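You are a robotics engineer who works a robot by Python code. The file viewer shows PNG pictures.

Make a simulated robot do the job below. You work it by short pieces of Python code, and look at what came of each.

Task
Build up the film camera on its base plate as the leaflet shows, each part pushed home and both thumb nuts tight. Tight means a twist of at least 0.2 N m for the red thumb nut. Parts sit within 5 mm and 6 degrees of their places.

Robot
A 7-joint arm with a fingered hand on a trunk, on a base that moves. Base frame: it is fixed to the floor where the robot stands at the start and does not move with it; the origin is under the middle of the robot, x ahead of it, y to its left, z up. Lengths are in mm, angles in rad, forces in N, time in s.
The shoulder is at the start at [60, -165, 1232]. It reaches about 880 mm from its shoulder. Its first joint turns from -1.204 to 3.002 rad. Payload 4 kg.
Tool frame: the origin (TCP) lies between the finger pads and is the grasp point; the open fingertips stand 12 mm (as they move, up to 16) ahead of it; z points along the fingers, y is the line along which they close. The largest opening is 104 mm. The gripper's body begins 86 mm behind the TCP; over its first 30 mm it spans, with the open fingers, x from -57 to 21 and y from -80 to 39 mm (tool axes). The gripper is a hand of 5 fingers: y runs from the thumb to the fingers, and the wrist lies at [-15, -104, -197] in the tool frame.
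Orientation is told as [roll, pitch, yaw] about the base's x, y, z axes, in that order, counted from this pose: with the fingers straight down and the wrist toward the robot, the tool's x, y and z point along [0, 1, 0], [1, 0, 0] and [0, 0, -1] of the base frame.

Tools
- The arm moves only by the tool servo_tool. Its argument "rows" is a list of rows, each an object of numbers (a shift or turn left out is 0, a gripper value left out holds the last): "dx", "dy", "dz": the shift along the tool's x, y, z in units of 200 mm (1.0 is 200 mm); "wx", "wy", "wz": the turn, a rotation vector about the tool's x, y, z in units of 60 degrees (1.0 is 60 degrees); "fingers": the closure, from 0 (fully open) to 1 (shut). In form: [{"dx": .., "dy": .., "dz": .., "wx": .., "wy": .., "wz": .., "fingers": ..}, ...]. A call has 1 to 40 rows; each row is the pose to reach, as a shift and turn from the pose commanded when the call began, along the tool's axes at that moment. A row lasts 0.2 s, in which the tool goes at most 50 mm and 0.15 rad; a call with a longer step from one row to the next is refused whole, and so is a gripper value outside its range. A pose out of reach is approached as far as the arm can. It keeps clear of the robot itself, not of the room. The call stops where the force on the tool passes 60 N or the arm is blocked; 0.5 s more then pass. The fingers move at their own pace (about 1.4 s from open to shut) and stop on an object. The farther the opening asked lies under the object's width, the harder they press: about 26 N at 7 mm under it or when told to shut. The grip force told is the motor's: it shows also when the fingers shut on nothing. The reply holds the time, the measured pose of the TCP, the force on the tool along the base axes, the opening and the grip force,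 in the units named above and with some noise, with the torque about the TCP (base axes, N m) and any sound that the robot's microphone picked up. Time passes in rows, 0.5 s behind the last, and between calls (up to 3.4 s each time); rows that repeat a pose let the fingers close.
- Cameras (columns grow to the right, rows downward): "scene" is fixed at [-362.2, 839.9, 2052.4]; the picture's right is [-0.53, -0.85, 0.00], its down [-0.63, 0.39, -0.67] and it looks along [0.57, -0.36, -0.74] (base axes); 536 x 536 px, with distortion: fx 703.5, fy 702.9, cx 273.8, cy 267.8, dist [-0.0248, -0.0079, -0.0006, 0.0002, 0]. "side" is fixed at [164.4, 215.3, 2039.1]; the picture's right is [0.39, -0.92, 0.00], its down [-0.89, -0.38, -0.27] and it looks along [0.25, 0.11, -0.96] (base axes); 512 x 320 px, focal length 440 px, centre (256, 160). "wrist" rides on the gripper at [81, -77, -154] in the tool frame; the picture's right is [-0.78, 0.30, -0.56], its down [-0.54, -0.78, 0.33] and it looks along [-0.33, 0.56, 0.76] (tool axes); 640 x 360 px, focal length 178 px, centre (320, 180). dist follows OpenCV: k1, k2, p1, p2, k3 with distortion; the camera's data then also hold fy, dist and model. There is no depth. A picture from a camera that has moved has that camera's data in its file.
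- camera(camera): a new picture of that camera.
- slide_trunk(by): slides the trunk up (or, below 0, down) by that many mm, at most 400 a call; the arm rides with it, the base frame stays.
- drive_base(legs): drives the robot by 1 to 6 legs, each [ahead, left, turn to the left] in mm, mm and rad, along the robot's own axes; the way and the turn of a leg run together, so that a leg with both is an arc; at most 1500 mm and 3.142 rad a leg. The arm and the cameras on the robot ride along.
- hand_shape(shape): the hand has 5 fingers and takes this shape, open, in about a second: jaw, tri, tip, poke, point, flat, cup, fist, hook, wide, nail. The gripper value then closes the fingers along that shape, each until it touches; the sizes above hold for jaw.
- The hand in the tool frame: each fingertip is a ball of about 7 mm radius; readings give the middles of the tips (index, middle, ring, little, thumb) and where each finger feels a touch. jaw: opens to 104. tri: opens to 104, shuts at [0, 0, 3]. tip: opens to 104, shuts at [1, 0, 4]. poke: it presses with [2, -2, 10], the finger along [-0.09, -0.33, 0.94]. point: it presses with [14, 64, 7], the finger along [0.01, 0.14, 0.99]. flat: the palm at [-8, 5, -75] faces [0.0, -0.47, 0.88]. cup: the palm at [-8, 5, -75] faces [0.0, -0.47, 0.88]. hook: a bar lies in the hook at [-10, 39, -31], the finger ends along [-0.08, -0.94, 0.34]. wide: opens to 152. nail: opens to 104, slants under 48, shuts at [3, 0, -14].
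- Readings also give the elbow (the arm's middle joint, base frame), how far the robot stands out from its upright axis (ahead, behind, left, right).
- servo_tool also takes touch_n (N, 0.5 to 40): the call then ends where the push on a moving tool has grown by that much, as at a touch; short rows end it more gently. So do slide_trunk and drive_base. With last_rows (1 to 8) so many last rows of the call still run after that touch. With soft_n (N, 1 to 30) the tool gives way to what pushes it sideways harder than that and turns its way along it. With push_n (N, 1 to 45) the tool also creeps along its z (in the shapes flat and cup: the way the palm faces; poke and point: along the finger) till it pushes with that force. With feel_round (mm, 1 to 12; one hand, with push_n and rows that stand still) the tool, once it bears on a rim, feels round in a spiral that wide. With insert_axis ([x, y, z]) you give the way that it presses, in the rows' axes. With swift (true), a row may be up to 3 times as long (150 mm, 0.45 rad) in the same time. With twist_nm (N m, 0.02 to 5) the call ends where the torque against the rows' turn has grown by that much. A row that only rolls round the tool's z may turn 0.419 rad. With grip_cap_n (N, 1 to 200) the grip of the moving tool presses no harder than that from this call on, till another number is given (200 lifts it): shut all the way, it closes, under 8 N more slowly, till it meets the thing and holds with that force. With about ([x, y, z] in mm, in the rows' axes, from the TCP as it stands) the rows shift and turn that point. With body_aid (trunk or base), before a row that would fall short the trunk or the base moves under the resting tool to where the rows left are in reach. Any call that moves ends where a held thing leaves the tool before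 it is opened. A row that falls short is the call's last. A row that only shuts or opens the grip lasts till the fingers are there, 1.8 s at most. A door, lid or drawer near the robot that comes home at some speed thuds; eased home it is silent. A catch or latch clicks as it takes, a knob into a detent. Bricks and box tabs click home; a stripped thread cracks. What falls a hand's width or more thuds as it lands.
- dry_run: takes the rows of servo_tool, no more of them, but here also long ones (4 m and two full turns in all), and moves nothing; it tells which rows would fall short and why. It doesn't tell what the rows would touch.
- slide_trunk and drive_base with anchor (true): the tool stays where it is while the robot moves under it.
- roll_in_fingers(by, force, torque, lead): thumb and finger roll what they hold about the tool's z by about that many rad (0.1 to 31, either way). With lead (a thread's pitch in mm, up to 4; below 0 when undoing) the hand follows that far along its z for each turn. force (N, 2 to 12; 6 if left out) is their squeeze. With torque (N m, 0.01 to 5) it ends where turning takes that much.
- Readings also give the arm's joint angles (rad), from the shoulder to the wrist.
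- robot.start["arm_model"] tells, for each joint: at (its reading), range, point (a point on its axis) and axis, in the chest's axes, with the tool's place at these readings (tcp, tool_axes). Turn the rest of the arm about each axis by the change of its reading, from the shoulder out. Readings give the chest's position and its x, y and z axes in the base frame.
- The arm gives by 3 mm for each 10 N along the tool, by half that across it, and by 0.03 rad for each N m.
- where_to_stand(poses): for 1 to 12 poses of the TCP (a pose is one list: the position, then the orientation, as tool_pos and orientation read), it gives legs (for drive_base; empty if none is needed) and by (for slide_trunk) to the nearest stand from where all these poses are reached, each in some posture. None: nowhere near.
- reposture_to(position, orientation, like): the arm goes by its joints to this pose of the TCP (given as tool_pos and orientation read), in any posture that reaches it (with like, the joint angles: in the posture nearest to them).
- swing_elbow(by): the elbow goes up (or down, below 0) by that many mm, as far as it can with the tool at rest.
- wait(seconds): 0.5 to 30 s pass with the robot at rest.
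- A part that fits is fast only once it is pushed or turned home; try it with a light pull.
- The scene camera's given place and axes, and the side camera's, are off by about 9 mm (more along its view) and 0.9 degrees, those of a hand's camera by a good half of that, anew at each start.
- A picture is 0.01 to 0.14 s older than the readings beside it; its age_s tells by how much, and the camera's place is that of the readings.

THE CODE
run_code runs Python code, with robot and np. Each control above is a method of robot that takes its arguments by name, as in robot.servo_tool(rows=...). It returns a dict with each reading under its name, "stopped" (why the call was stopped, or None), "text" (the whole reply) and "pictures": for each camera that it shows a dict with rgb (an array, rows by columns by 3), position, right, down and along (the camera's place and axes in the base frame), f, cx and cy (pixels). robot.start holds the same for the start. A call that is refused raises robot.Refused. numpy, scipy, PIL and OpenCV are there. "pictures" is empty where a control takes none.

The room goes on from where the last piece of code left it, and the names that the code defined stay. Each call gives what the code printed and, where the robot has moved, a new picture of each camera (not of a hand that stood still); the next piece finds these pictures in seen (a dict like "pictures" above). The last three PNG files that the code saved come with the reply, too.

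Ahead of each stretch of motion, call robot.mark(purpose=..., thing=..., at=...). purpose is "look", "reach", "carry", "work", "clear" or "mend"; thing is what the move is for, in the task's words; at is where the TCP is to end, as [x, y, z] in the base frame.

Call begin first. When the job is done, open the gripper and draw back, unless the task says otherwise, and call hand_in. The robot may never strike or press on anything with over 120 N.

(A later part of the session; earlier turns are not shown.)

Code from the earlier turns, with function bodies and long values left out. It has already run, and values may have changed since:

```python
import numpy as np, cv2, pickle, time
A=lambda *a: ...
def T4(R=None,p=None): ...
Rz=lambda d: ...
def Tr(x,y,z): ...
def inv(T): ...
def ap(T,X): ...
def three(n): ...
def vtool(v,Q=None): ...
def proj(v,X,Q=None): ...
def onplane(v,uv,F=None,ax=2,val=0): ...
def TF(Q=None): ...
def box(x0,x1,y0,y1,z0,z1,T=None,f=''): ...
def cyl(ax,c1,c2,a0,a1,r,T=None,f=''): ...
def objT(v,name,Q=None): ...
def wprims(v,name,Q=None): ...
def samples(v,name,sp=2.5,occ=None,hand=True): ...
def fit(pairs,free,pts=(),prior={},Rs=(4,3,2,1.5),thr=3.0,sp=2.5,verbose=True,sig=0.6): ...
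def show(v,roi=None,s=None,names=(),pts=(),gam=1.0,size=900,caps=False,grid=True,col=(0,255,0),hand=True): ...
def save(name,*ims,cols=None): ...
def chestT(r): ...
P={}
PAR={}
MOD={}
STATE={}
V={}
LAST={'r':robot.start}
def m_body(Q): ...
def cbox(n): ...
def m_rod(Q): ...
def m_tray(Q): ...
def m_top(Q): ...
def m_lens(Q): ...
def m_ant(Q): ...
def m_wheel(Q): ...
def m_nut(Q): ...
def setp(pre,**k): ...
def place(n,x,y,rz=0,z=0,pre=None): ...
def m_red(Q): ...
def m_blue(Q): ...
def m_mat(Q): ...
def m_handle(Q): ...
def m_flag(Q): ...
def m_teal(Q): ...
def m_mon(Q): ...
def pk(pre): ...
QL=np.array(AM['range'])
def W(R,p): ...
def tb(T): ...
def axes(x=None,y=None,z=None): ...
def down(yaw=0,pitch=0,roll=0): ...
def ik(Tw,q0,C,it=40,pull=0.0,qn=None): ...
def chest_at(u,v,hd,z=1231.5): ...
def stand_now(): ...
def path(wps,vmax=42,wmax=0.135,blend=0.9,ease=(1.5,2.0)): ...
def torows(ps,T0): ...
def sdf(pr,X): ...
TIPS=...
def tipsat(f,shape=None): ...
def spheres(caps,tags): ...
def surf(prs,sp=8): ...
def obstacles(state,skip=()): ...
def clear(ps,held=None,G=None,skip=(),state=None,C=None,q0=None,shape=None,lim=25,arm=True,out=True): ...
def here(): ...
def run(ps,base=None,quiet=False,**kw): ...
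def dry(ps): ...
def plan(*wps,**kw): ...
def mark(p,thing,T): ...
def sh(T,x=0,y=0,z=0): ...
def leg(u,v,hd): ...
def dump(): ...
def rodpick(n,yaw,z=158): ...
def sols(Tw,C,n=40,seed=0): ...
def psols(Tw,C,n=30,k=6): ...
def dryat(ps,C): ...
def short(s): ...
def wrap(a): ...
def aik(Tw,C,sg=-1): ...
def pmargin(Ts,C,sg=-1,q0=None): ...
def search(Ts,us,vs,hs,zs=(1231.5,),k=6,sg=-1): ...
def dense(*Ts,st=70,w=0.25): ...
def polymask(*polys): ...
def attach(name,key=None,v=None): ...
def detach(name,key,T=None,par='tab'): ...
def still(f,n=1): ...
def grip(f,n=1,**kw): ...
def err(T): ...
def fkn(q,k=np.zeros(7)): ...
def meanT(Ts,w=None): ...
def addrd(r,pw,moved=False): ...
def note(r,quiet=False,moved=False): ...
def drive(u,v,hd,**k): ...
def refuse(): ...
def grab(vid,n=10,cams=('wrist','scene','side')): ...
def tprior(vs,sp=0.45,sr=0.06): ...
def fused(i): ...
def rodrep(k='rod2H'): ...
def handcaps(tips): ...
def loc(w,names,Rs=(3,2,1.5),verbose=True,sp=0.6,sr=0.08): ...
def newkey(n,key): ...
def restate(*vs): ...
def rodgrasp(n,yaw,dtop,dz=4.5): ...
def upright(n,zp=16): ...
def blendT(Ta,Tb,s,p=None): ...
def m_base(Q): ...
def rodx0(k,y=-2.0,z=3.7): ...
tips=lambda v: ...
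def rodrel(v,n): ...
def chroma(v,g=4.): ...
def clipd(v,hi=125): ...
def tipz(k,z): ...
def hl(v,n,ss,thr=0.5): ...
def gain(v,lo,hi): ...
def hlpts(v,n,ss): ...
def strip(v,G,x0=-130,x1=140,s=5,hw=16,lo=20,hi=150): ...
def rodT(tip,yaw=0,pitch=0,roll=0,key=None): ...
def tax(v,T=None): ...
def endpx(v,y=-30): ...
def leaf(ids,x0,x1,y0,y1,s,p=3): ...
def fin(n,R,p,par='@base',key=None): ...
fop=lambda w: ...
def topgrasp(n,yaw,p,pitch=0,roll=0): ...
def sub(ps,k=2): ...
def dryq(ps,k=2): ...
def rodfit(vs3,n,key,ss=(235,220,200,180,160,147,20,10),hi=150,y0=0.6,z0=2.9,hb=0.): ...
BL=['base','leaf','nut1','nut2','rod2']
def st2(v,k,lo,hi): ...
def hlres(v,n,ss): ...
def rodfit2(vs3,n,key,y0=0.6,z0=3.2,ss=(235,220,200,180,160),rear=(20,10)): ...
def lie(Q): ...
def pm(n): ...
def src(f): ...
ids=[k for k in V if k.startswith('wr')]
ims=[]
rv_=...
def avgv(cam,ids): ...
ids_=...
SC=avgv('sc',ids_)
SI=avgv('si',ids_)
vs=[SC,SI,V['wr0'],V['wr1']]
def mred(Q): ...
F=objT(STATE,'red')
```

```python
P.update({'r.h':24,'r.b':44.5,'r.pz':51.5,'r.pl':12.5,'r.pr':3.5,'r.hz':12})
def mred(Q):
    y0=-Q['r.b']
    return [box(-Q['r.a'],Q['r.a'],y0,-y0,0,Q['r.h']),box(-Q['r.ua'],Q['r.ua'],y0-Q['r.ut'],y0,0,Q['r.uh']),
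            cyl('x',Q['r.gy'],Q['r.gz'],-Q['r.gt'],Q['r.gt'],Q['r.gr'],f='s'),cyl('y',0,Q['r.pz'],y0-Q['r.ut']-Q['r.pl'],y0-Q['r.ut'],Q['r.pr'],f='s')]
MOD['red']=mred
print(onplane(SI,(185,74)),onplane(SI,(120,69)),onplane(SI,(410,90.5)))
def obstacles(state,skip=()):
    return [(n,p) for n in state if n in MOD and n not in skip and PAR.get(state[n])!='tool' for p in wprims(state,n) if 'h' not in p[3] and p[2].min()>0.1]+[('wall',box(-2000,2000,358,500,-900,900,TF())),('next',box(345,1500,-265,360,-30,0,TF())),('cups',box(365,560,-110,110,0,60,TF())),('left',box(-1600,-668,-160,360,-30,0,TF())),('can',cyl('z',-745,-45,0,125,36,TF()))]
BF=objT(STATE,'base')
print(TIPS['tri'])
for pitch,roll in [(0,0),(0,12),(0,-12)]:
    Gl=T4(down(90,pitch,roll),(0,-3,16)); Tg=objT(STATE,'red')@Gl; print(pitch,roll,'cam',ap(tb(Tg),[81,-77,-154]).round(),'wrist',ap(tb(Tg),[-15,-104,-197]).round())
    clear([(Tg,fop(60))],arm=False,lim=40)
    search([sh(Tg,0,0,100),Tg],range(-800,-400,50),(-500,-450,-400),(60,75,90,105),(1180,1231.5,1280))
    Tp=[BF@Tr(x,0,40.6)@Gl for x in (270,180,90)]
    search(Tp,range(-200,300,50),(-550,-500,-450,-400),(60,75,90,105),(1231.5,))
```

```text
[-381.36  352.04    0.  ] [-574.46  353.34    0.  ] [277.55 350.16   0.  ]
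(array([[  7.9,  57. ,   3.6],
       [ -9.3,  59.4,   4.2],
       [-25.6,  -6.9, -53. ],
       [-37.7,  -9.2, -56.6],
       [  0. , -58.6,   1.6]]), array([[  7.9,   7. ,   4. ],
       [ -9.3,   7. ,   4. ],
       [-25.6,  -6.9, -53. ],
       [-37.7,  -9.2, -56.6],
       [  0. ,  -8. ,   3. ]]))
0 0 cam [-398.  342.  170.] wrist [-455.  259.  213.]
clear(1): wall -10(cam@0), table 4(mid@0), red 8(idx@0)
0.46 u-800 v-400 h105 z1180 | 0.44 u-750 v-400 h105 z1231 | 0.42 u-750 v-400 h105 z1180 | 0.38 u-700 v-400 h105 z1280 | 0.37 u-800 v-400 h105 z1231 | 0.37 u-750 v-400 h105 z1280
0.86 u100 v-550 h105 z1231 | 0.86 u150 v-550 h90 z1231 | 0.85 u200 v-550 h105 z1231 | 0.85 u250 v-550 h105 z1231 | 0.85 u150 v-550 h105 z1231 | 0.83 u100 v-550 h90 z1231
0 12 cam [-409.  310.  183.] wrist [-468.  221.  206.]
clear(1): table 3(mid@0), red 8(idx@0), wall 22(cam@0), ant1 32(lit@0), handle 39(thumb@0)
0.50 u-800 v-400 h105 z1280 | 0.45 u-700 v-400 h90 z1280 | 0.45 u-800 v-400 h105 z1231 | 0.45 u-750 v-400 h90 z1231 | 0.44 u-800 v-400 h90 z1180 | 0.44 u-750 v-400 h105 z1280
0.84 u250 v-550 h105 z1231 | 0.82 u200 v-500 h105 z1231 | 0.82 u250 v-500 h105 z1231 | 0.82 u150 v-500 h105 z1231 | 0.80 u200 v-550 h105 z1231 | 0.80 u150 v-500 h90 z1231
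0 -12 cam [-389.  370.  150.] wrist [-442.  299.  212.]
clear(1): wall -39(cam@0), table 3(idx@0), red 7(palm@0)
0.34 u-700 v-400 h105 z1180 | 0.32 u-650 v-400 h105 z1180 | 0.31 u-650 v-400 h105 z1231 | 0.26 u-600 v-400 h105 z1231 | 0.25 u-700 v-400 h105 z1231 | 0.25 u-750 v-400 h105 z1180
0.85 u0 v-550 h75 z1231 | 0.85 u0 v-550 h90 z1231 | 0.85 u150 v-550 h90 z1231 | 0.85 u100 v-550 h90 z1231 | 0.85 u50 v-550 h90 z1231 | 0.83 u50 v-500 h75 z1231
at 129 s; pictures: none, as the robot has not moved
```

```python
Gl=T4(down(90,0,12),(0,-3,16)); Tg=objT(STATE,'red')@Gl
R_=search([sh(Tg,0,0,100),Tg],range(-675,-500,25),(-450,-425,-400,-375),(75,90,105,115),(1180,1231.5,1280,1330),k=12)
R_=search([sh(Tg,0,0,100),Tg],(-600,),(-450,-425,-400,-375),(75,90,105,115),(1180,1231.5,1280,1330),k=8)
pmargin([Tg],chest_at(-600,-400,105,1231.5)); print(pmargin.tr)
print(LAST['r']['stands out'],stand_now())
print([ (k,np.round(tb(chestT(v['r']))[:2,3]),round(np.degrees(np.arctan2(tb(chestT(v['r']))[1,0],tb(chestT(v['r']))[0,0])))) for k,v in V.items() if k in('wr0','wr1','wr2','wr10','wr31','wr33','wr35','wr38')])
print(ap(inv(TF()),[-362.2,839.9,2052.4]))
```

```text
0.46 u-675 v-450 h115 z1280 | 0.46 u-675 v-425 h115 z1330 | 0.43 u-675 v-375 h75 z1231 | 0.42 u-625 v-450 h115 z1330 | 0.42 u-675 v-450 h115 z1231 | 0.42 u-650 v-425 h115 z1330 | 0.41 u-600 v-450 h115 z1330 | 0.41 u-650 v-450 h115 z1280 | 0.41 u-650 v-450 h115 z1330 | 0.41 u-675 v-425 h105 z1330 | 0.41 u-675 v-400 h90 z1280 | 0.41 u-675 v-450 h115 z1180
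0.41 u-600 v-450 h115 z1330 | 0.37 u-600 v-425 h90 z1231 | 0.37 u-600 v-375 h75 z1231 | 0.36 u-600 v-425 h115 z1330 | 0.36 u-600 v-375 h75 z1180 | 0.36 u-600 v-450 h105 z1280 | 0.35 u-600 v-450 h115 z1280 | 0.34 u-600 v-400 h75 z1180
[(array([ 1.29,  0.86, -1.62,  1.31,  0.99, -1.77,  2.73]), np.float64(0.24210272164558377), array([-278.25,  -18.01,  302.8 ]))]
[612.0, 240.0, 240.0, 539.0] (np.float64(-277.36731962559406), np.float64(-555.1182716333378), np.float64(91.78752990511667), np.float64(1210.2))
[('wr0', array([  26., -453.]), 72), ('wr1', array([-285., -555.]), 92), ('wr2', array([-283., -554.]), 92), ('wr10', array([-278., -555.]), 92), ('wr31', array([-278., -554.]), 92), ('wr33', array([-281., -552.]), 92), ('wr35', array([-283., -554.]), 92), ('wr38', array([-278., -555.]), 92)]
[-886.24 -534.27 1191.11]
at 129 s; pictures: none, as the robot has not moved
```

```python
fin('rod1',np.eye(3),(229.5,30,52.6))
print(pm('rod1'),pm('rod2'))
Gl=T4(down(90,0,18),(0,-2,15)); Tg=objT(STATE,'red')@Gl
T0=here(); T1=T0@Tr(0,0,-55); T2=W(down(-45,0,12),(-25,-25,195))
ps=[(T0,0.64)]+path([(T0,0.64),(T1,0.6,30),(T2,0.4)])
clear(ps[1:],skip=('rod1',)); print(dryq(ps))
C=chest_at(-600,-425,92,1231.5); D=C@inv(chestT(LAST['r'])); D[2,3]=0
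T2d=D@T2; print(tb(T2d)[:3,3])
ps2=path([(T2d,0.4),(sh(Tg,0,-15,110),0.3),(sh(Tg,0,0,45),0.3)])
clear(ps2,arm=False); print(pmargin([T for T,f in ps2]+[Tg],C), pmargin.tr[-1], dryat(sub(ps2,2)+[(Tg,0.3)],C))
```

```text
rod1 rod1F [230.4  26.9  52.6] [0. 0. 0.]
   cyl [-124.5    0.     0. ] z [1. 0. 0.] [  7.3   7.3 124.5] 
rod2 rod2F [230.5 -33.1  52.6] [0. 0. 0.]
   cyl [-124.5    0.     0. ] z [1. 0. 0.] [  7.3   7.3 124.5] 
None None
clear(10): rod2 13(thumb@0), base 24(idx@0) | ik err 0.000, margins [1.23 1.33 1.67 0.39 2.02 0.21 1.37], qend [ 1.11  1.11 -0.9   2.11  0.84 -1.76  1.63]
OK
[-348.94  106.31  195.49]
clear(12): leaf 13(idx@7)
0.25273745660985925 (array([ 1.39,  0.47, -1.82,  1.06,  1.01, -1.64,  2.74]), np.float64(0.26553952480332255), array([-311.42,  -49.96,  310.49])) None
at 129 s; pictures: scene, wrist, side
```

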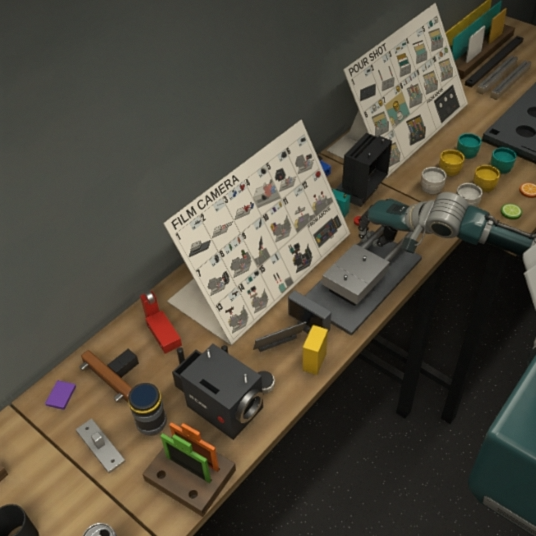

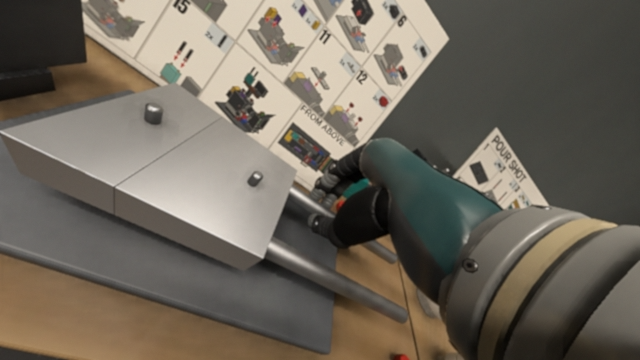

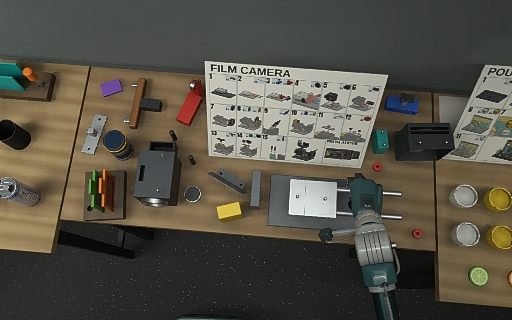

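```python
fl=-P['tab.z']
def foot(u,v,h,a=215): return [ap(TF(),np.r_[A(u,v)+Rz(h)[:2,:2]@A(x,y),fl+z]) for z in (0,250) for x in(-a,0,a) for y in(-a,0,a) if x or y]
save('a.png',show(gain(SI,0,110),None,2,pts=foot(-600,-425,92)+[ap(TF(),[-886,-534,fl])]))
save('b.png',*[show(gain(V[k],0,140),None,1,pts=foot(-600,-425,92)+[ap(TF(),[-886,-534,fl])]) for k in('wr1','wr0','wr9','wr33','wr35','wr2')],cols=2)
save('c.png',show(gain(V['sc0'],0,110),None,1,pts=foot(-600,-425,92)),show(gain(V['sc48'],0,110),None,1,pts=foot(*stand_now()[:3])))
```

```text
at 129 s; pictures: a.png, b.png, c.png
```

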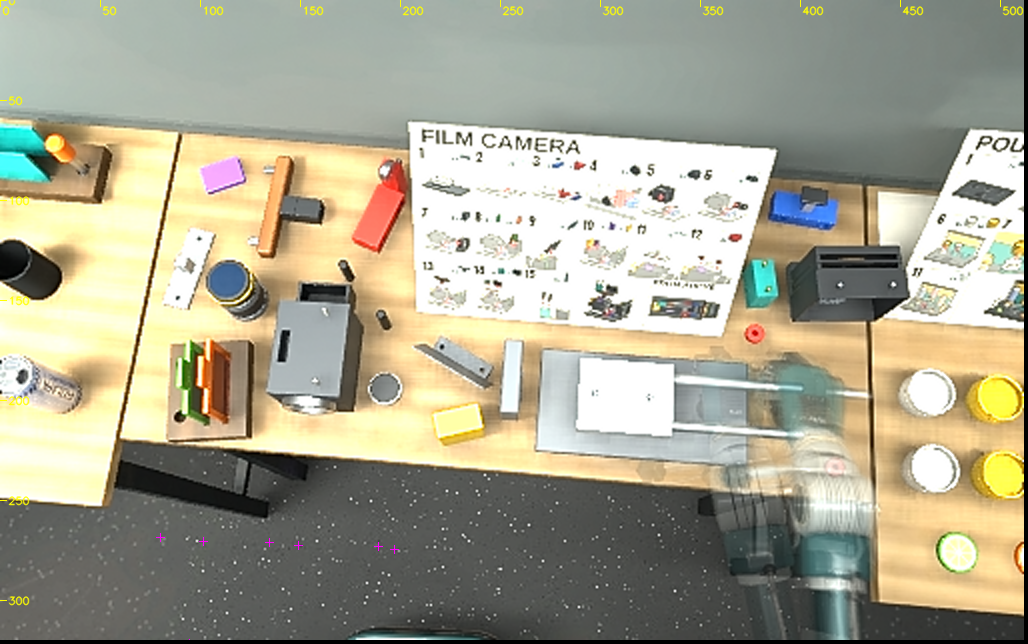

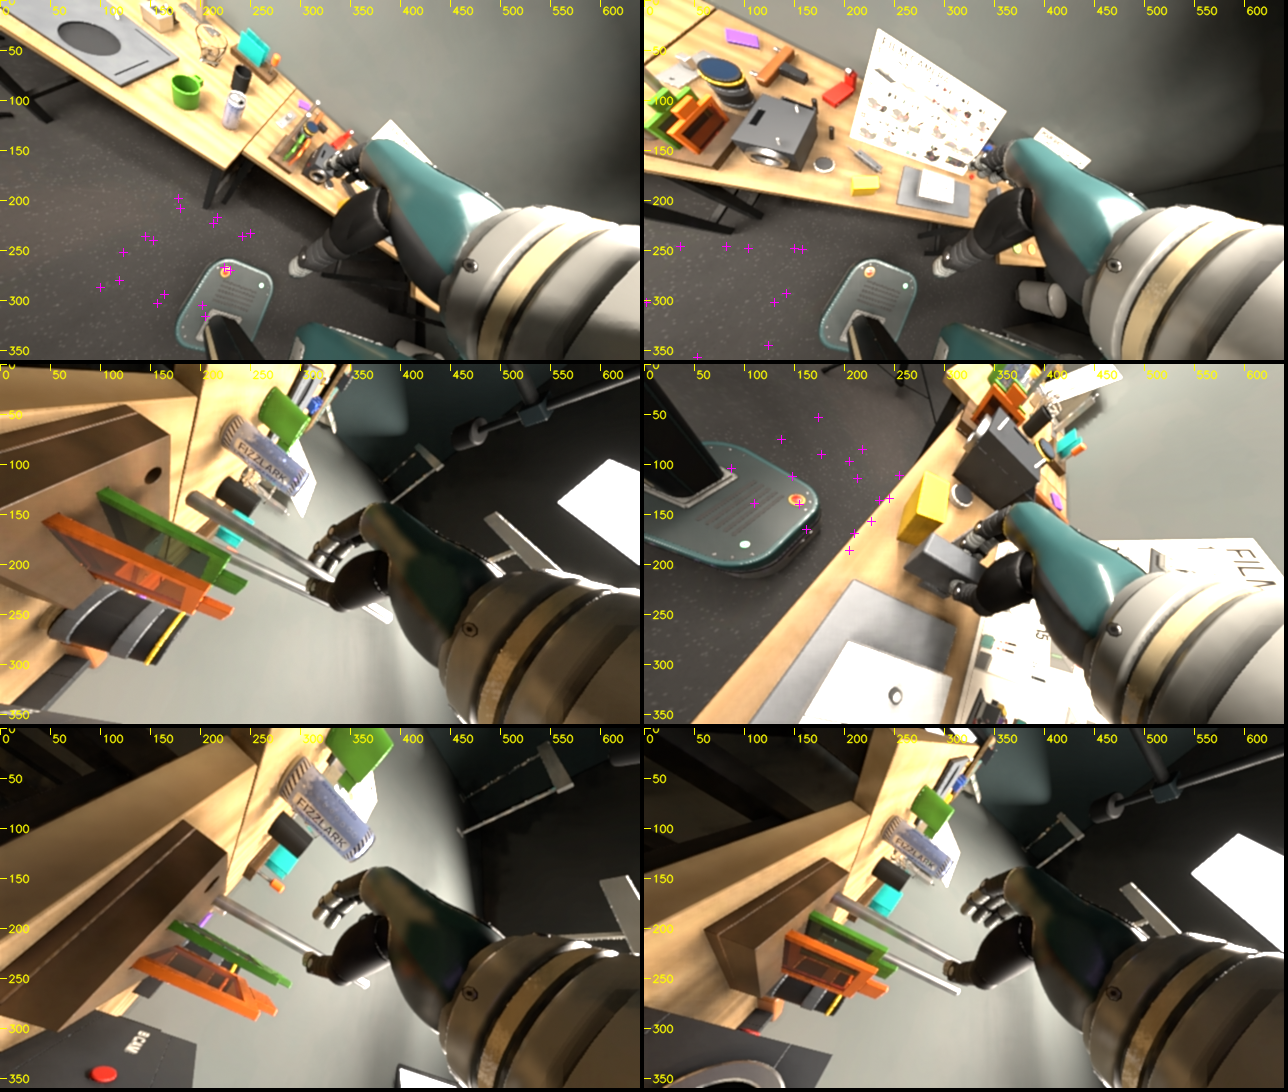

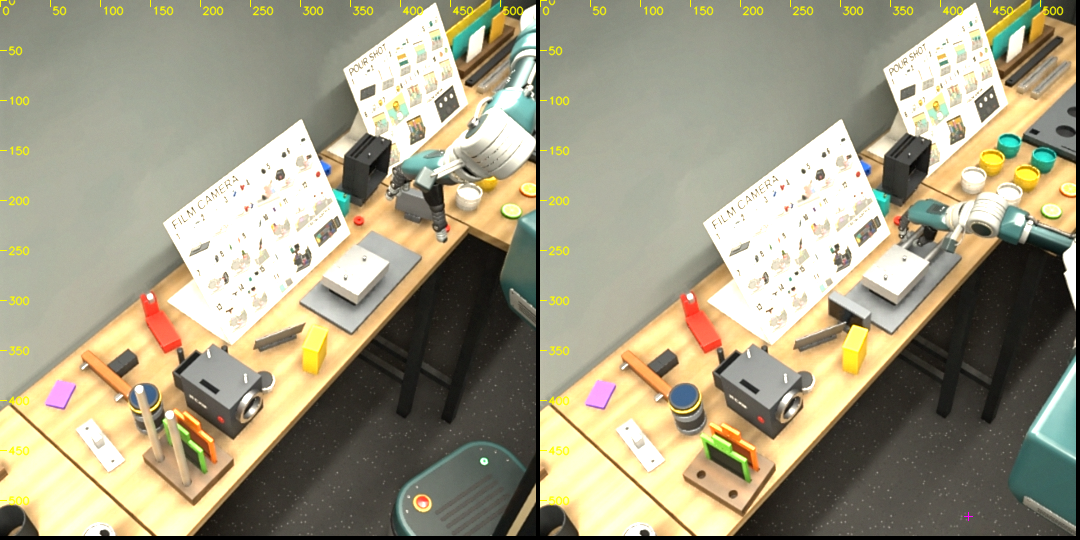

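```python
print(onplane(SI,(133,257),val=fl),onplane(V['wr1'],(207,207),val=fl),onplane(SI,(152,239),val=fl),onplane(V['sc48'],(404,416),val=fl),onplane(V['sc48'],(448,422),val=fl))
T0=here(); T1=T0@Tr(0,0,-55); T2=W(down(-45,0,12),(-45,-25,195))
ps=[(T0,0.64)]+path([(T0,0.64),(T1,0.6,30),(T2,0.4)])
mark('clear','rod',T2); run(ps)
w,sc,si=grab('49',10); loc(w,BL,sp=1.5,sr=.2)
```

```text
[-690.94 -146.88 -861.29] [-704.28 -135.44 -861.29] [-616.62  -60.29 -861.29] [ 289.01  -63.41 -861.29] [ 359.38 -187.86 -861.29]
t 132.8 stop:None | tcp [-45.4 -27.  193.8] F [-0.5  0.2 -1.1] M [0.   0.01 0.01] open 61.1 grip 0.0 
loc [ 0.5   0.74  0.44  0.18 -0.1   0.03]
at 133 s; pictures: scene, wrist, side
```

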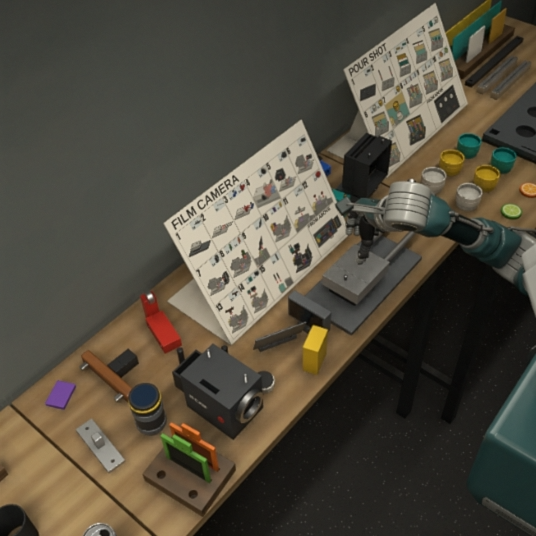

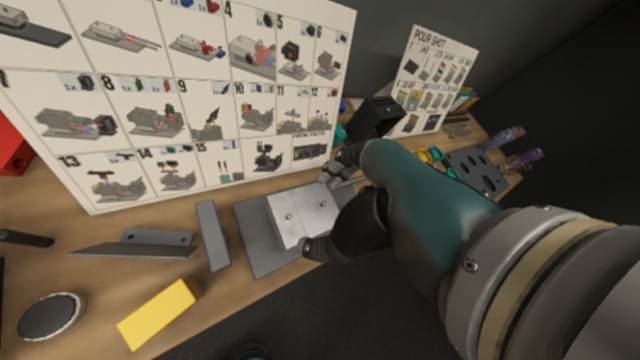

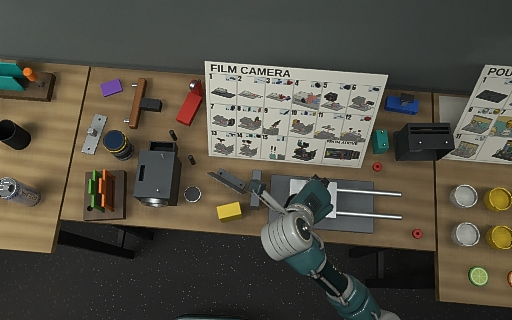

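```python
save('a.png',leaf(['wr49'],0,215,85,270,5.5))
save('b.png',leaf(['wr49'],135,421,85,270,4.5))
save('c.png',show(w,(0,100,70,190),6,['red'],gam=.8),show(w,(0,200,240,360),3,['wheel','flag','yel','mon','ant2'],gam=.8))
```

```text
px/mm [0.   0.9  1.32]
px/mm [0.44 0.61 0.9 ]
at 133 s; pictures: a.png, b.png, c.png
```

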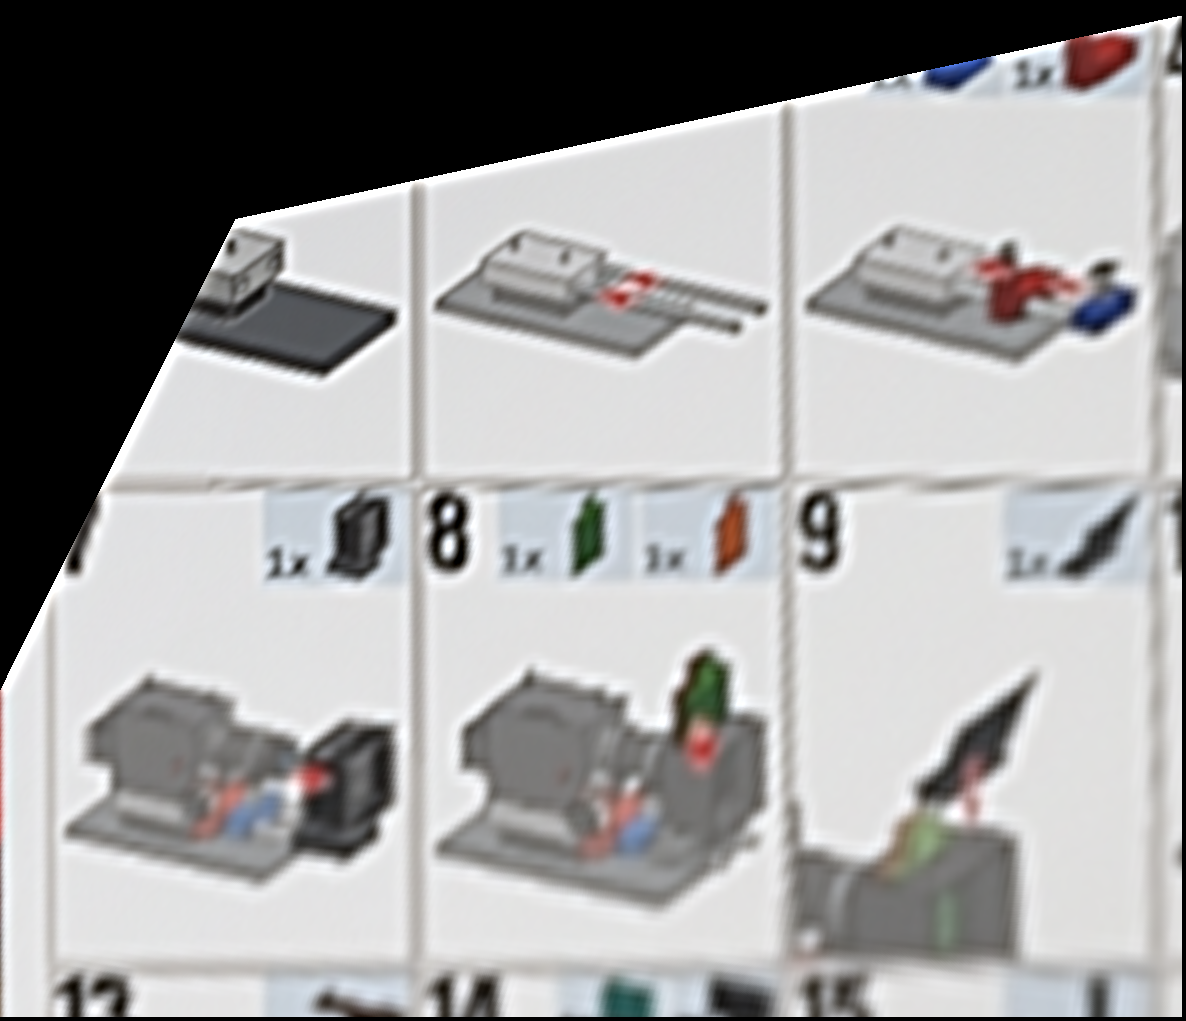

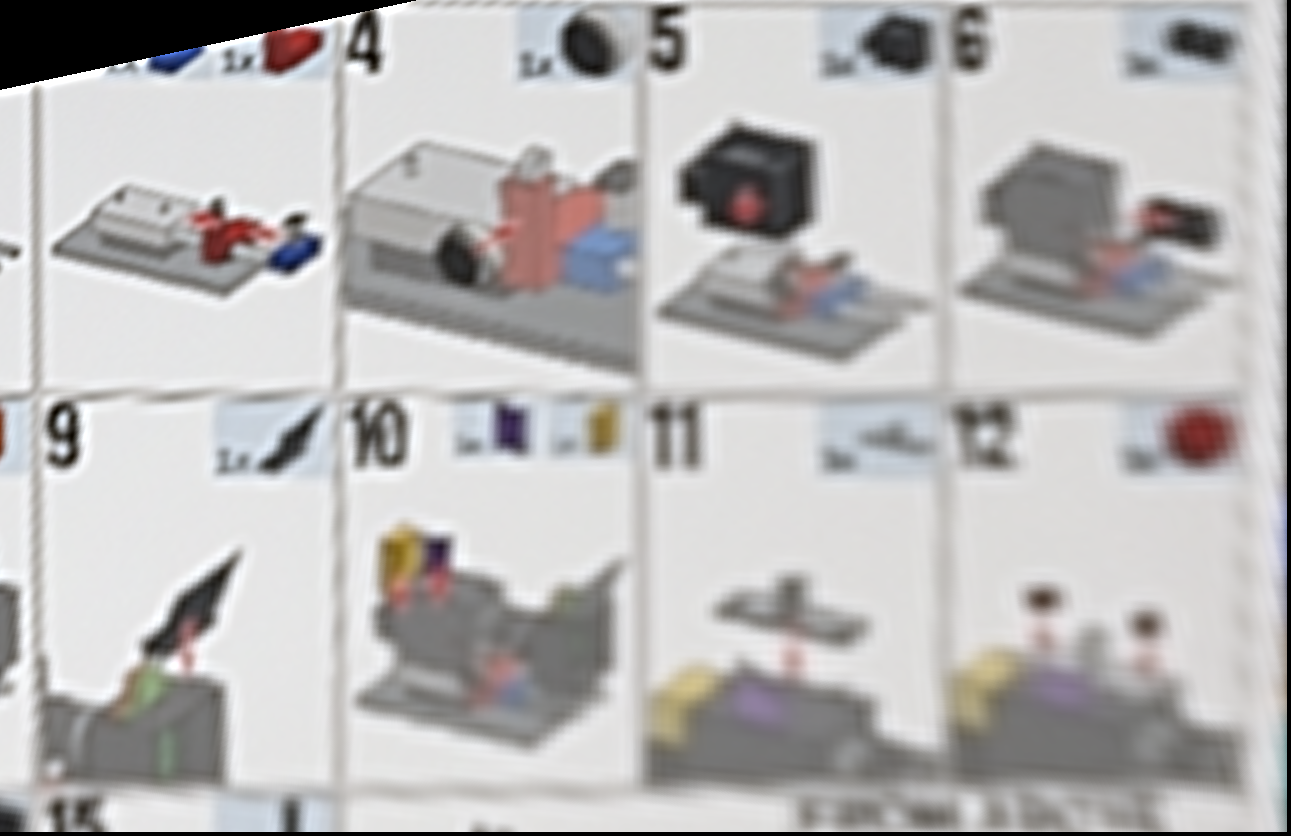

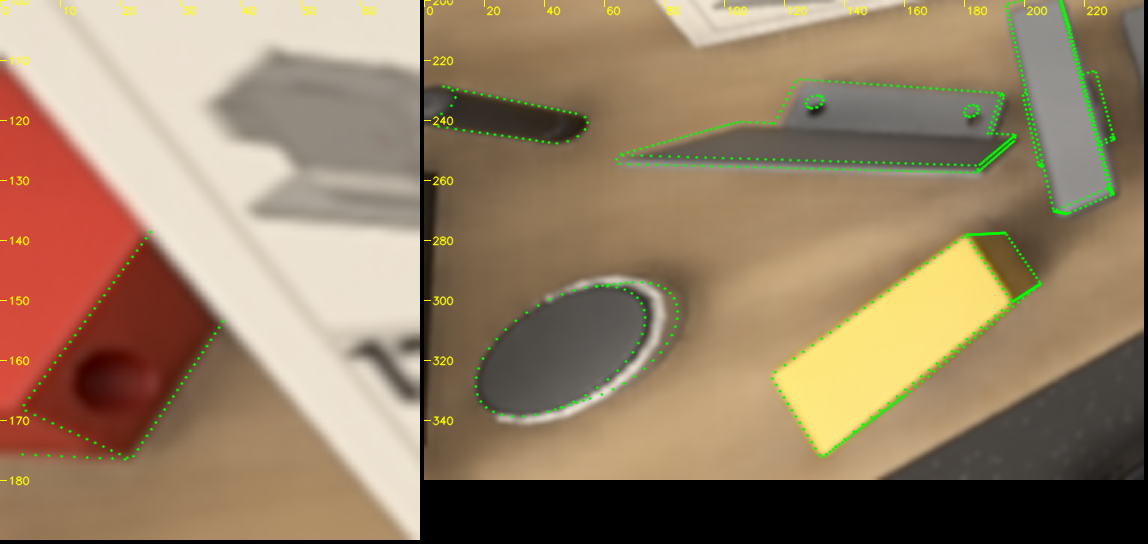

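```python
F=objT(STATE,'red')
print([onplane(w,p,F,0,-20).round(1) for p in[(19.5,163.7),(12.3,164),(26.7,163),(19.5,158.3),(19.5,169.2)]])
Tg=F@Gl
mark('reach','red follow-focus',Tg)
drive(-600,-430,92)
w,sc,si=grab('50',10); loc(w,['body','leaf','red','lens','ant1','ant2','top','pur'],Rs=(6,4,3,2,1.5),sp=8,sr=.8)
ps=plan((sh(Tg,-25,-20,115),0.33),(sh(Tg,0,0,42),0.36))
clear(ps); print(dryq(ps+[(Tg,.36)]))
save('a.png',show(w,None,2,['body','leaf','red','lens','ant1','ant2','top','pur','handle']))
```

```text
[array([-20. ,  30.6,  11.7]), array([-20. ,  35.2,  18.6]), array([-20. ,  25.2,   4.6]), array([-20. ,  24.3,  15.5]), array([-20. ,  37.1,   7.8])]
t 135.5 stop:None | tcp [-363.5   97.2  194.5] F [-0.7 -0.1  0.1] M [-0.02  0.03  0.  ] open 61.2 grip 0.0 
stand [-595.4 -431.1   92.  1210.4]
loc [ 1.81 -0.3  -0.08  0.31 -0.18 -0.05]
clear(12):  | ik err 0.001, margins [1.15 0.86 0.53 0.4  1.59 0.24 0.23], qend [ 1.61  0.46 -2.03  1.12  1.23 -1.63  2.75]
OK
at 135 s; pictures: scene, wrist, side, a.png
```

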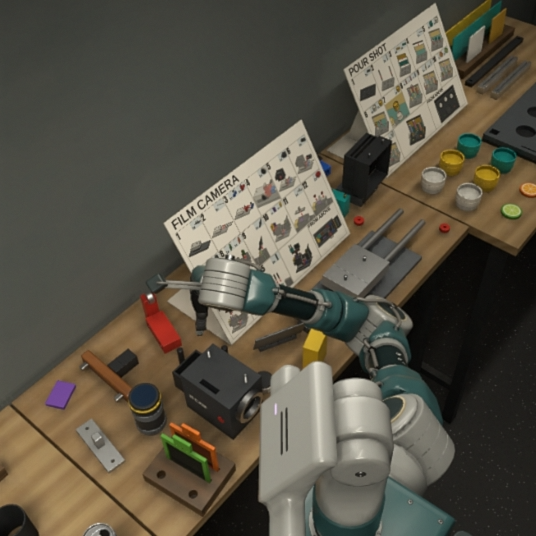

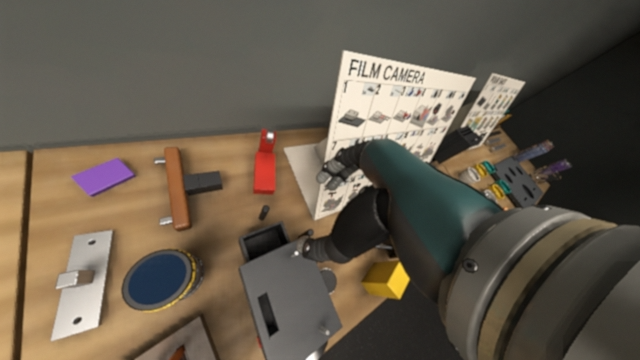

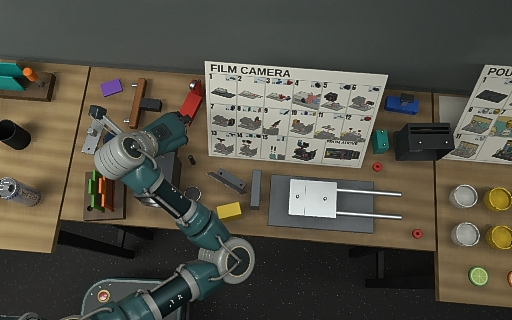

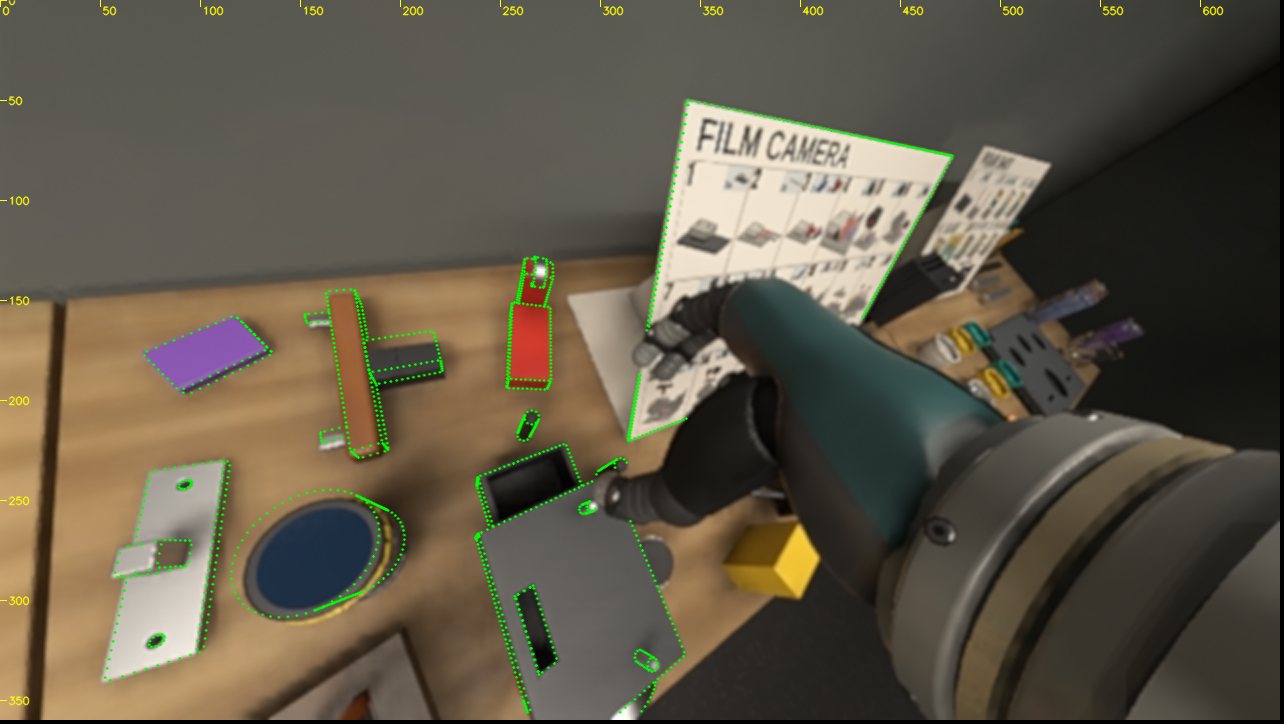

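```python
run(ps)
w,sc,si=grab('51',10); loc(w,['body','leaf','red','ant1','ant2','wheel'],Rs=(6,4,3,2,1.5),sp=3,sr=.4)
save('a.png',show(w,None,2,['body','leaf','red','lens','ant1','ant2','top','pur','handle']))
save('b.png',show(w,'red',None,['red'],gam=.8))
```

```text
t 138.3 stop:None | tcp [-349.9  238.5   58.3] F [-0.6 -0.1 -0.4] M [ 0.01 -0.04 -0.03] open 67.5 grip 0.0 
loc [ 0.6  -1.73 -0.91  0.24 -0.35  0.08]
at 138 s; pictures: scene, wrist, side, a.png, b.png
```

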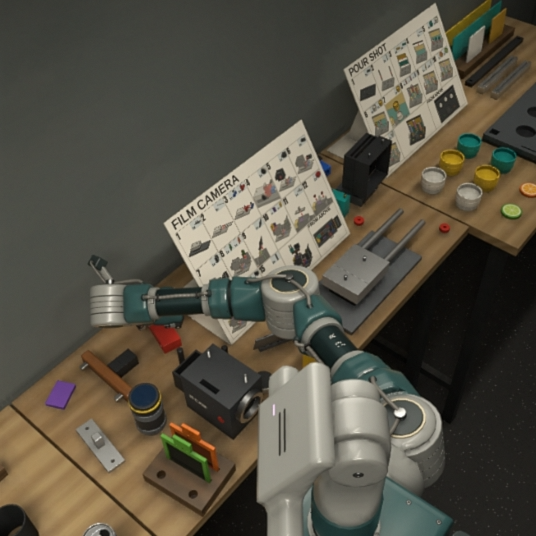

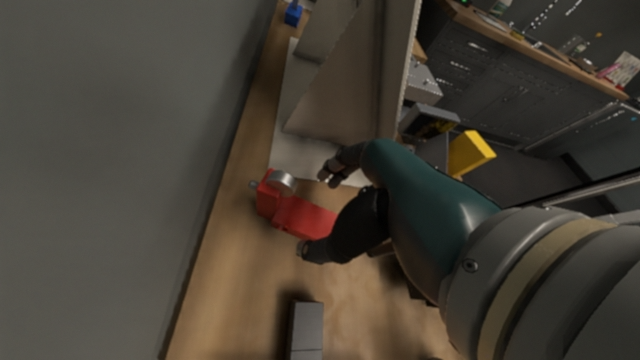

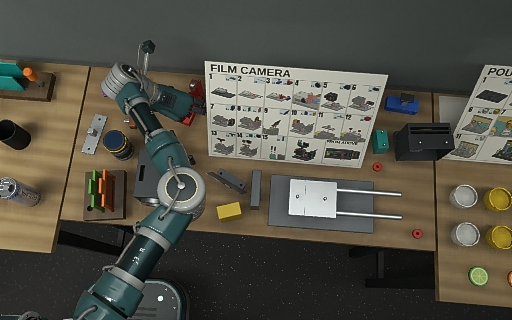

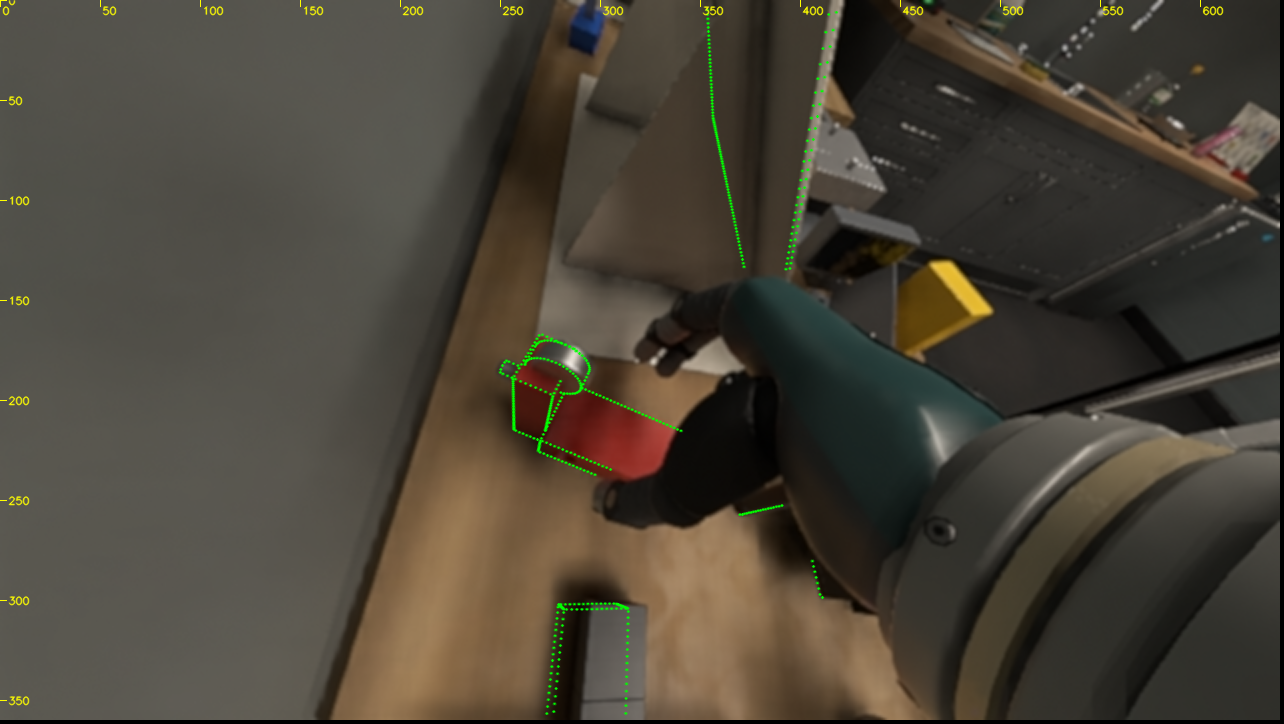

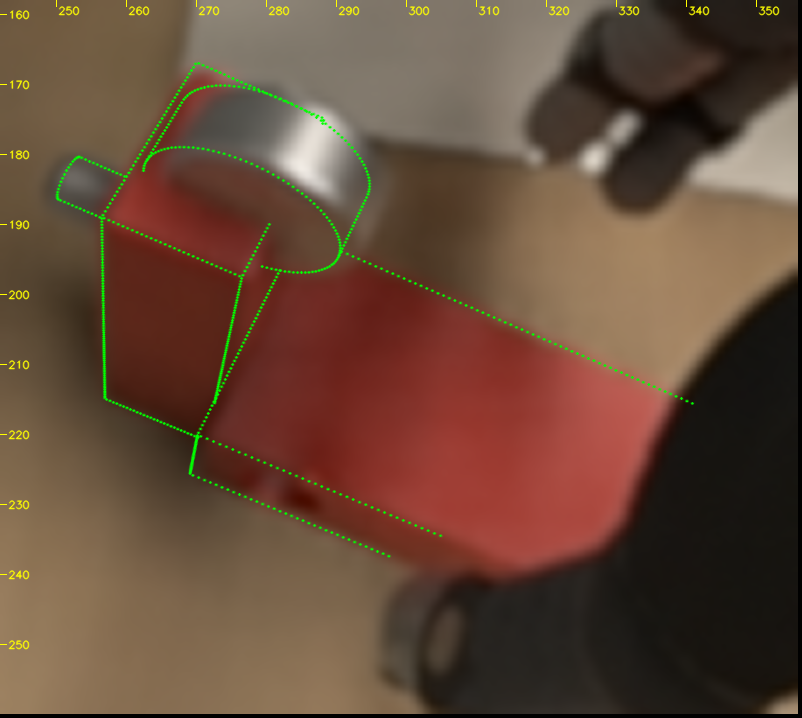

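```python
def mred(Q):
    y0=-Q['r.b']
    return [box(-Q['r.a'],Q['r.a'],y0,-y0,0,Q['r.h']),box(-Q['r.ua'],Q['r.ua'],y0-Q['r.ut'],y0,0,Q['r.uh']),
            cyl('x',Q['r.gy'],Q['r.gz'],-Q['r.gt'],Q['r.gt'],Q['r.gr'],f='s'),cyl('y',0,Q['r.pz'],y0-Q['r.ut']-Q['r.pl'],y0-Q['r.ut'],Q['r.pr'],f='s')]+\
           [cyl('x',y,Q['r.hz'],x,x,7.9,f='s') for y in(-30,30) for x in(-Q['r.a']-.01,Q['r.a']+.01)]
MOD['red']=mred
P.update({'r.gy':-46,'r.gr':15,'r.gz':74,'r.pr':4})
vw=[V['wr49'],V['wr50'],V['wr51']]; t=tprior(vw,1.5,0.25)
oth={'wr49':['base','leaf','yel','ant2'],'wr50':['body','leaf','top','pur','ant1'],'wr51':[]}
fit([(v,['red']) for v in [SC,SI,V['wr0']]]+[(v,['red']+oth['wr'+v['id']]) for v in vw],three('red0')+['r.a','r.b','r.h','r.ua','r.ut','r.uh','r.gy','r.gz','r.gr','r.gt','r.pz','r.pl','r.pr','r.hz']+list(t),Rs=(3,2,1.5,1.2),sp=1.5,prior={**t,'r.gt':(5,1),'r.gr':(15,3),'r.pr':(4,.5),'r.hz':(12,1)},verbose=['r'])
print([round(P[k],2) for k in t])
save('a.png',*[show(v,'red',None,['red'],size=520,gam=.8) for v in [SC,SI,V['wr50'],V['wr51']]],cols=2)
LAST['T']=vtool(V['wr51']); Tg=objT(STATE,'red')@Gl; err(Tg)
```

```text
n 3705 med|e| 0.21 red0.x=-352.74(0.10) red0.y=236.94(0.18) red0.rz=161.30(0.14) r.a=19.95(0.09) r.b=44.04(0.17) r.h=24.03(0.21) r.ua=13.33(0.14) r.ut=20.93(0.34) r.uh=73.54(0.66) r.gy=-46.31(0.60) r.gz=75.96(1.13) r.gr=13.92(0.56) r.gt=5.28(0.35) r.pz=51.49(3.53) r.pl=12.33(1.37) r.pr=4.01(0.49) r.hz=11.84(0.68)
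[0.71, 0.59, 0.36, 0.16, -0.16, 0.07, 1.67, -0.5, -0.11, 0.28, -0.14, -0.07, 0.75, -1.67, -0.04, 0.01, 0.02, 0.02]
err tool axes [ 14.49   0.55 -41.1 ] [0.   0.32 0.19]
at 138 s; pictures: a.png
```

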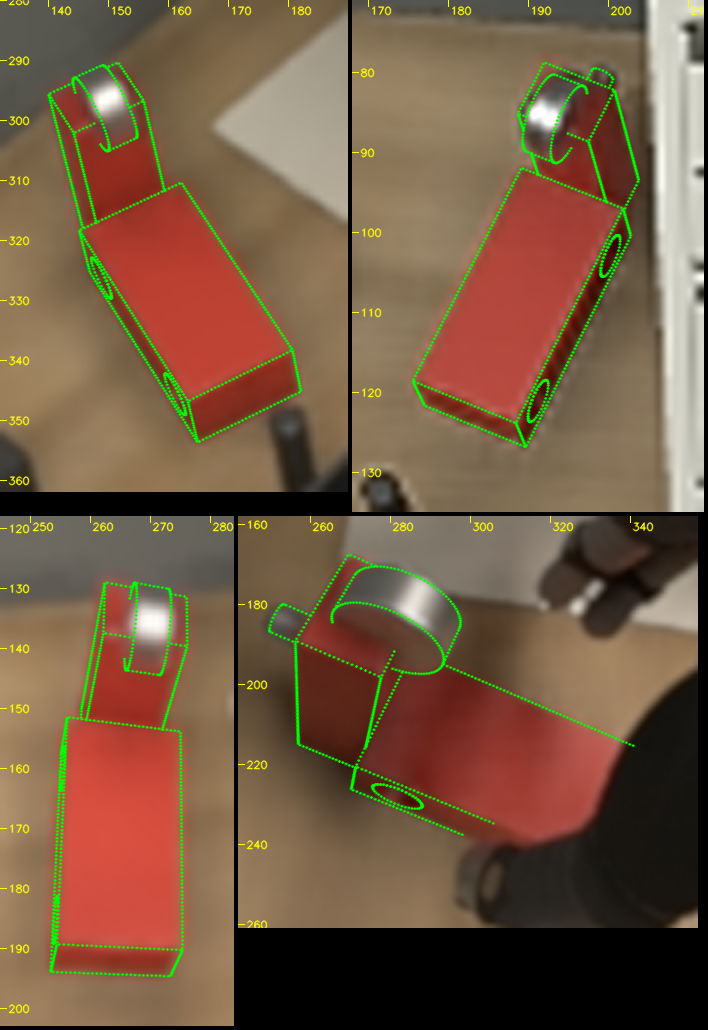

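```python
_obs=obstacles
def obstacles(state,skip=()): return _obs(state,skip)+[('stand',box(-285,135,110,320,0,3,TF())),('stand',box(-185,40,200,300,0,130,TF()))]
Gl=T4(down(90,0,18),(0,-2,17)); Tg=objT(STATE,'red')@Gl
ps=plan((Tg,0.48),vmax=22); clear(ps,arm=False)
run(ps,touch_n=8); err(Tg)
grip(1,grip_cap_n=20)
w,sc,si=grab('52',10); print(LAST['r']['fingertips'])
save('a.png',show(w,'red',None,['red'],gam=.8))
```

```text
clear(4): table 3(mid@3), red 6(idx@3)
t 140.4 stop:None | tcp [-350.2  239.3   16.2] F [-0.2  0.1  0.5] M [-0.   -0.01 -0.04] open 53.2 grip 0.1 
err tool axes [0.74 1.67 1.07] [-0.06  0.4   0.19]
t 142.1 stop:None | tcp [-351.3  239.4   16.2] F [0.7 0.4 0.2] M [ 0.01 -0.06 -0.01] open 32.2 grip 20.0 {'mean force': [0.12, -0.23, 0.35], 'touch': [[7.9, 19.0, 3.7], [-8.4, 19.5, 3.9], None, None, [0.4, -20.7, 2.8]]}
[[7.7, 24.1, 4.0], [-9.0, 24.1, 4.3], [-24.7, -7.6, -60.9], [-36.0, -6.6, -67.2], [-0.5, -25.1, 2.9]]
at 142 s; pictures: scene, wrist, side, a.png
```

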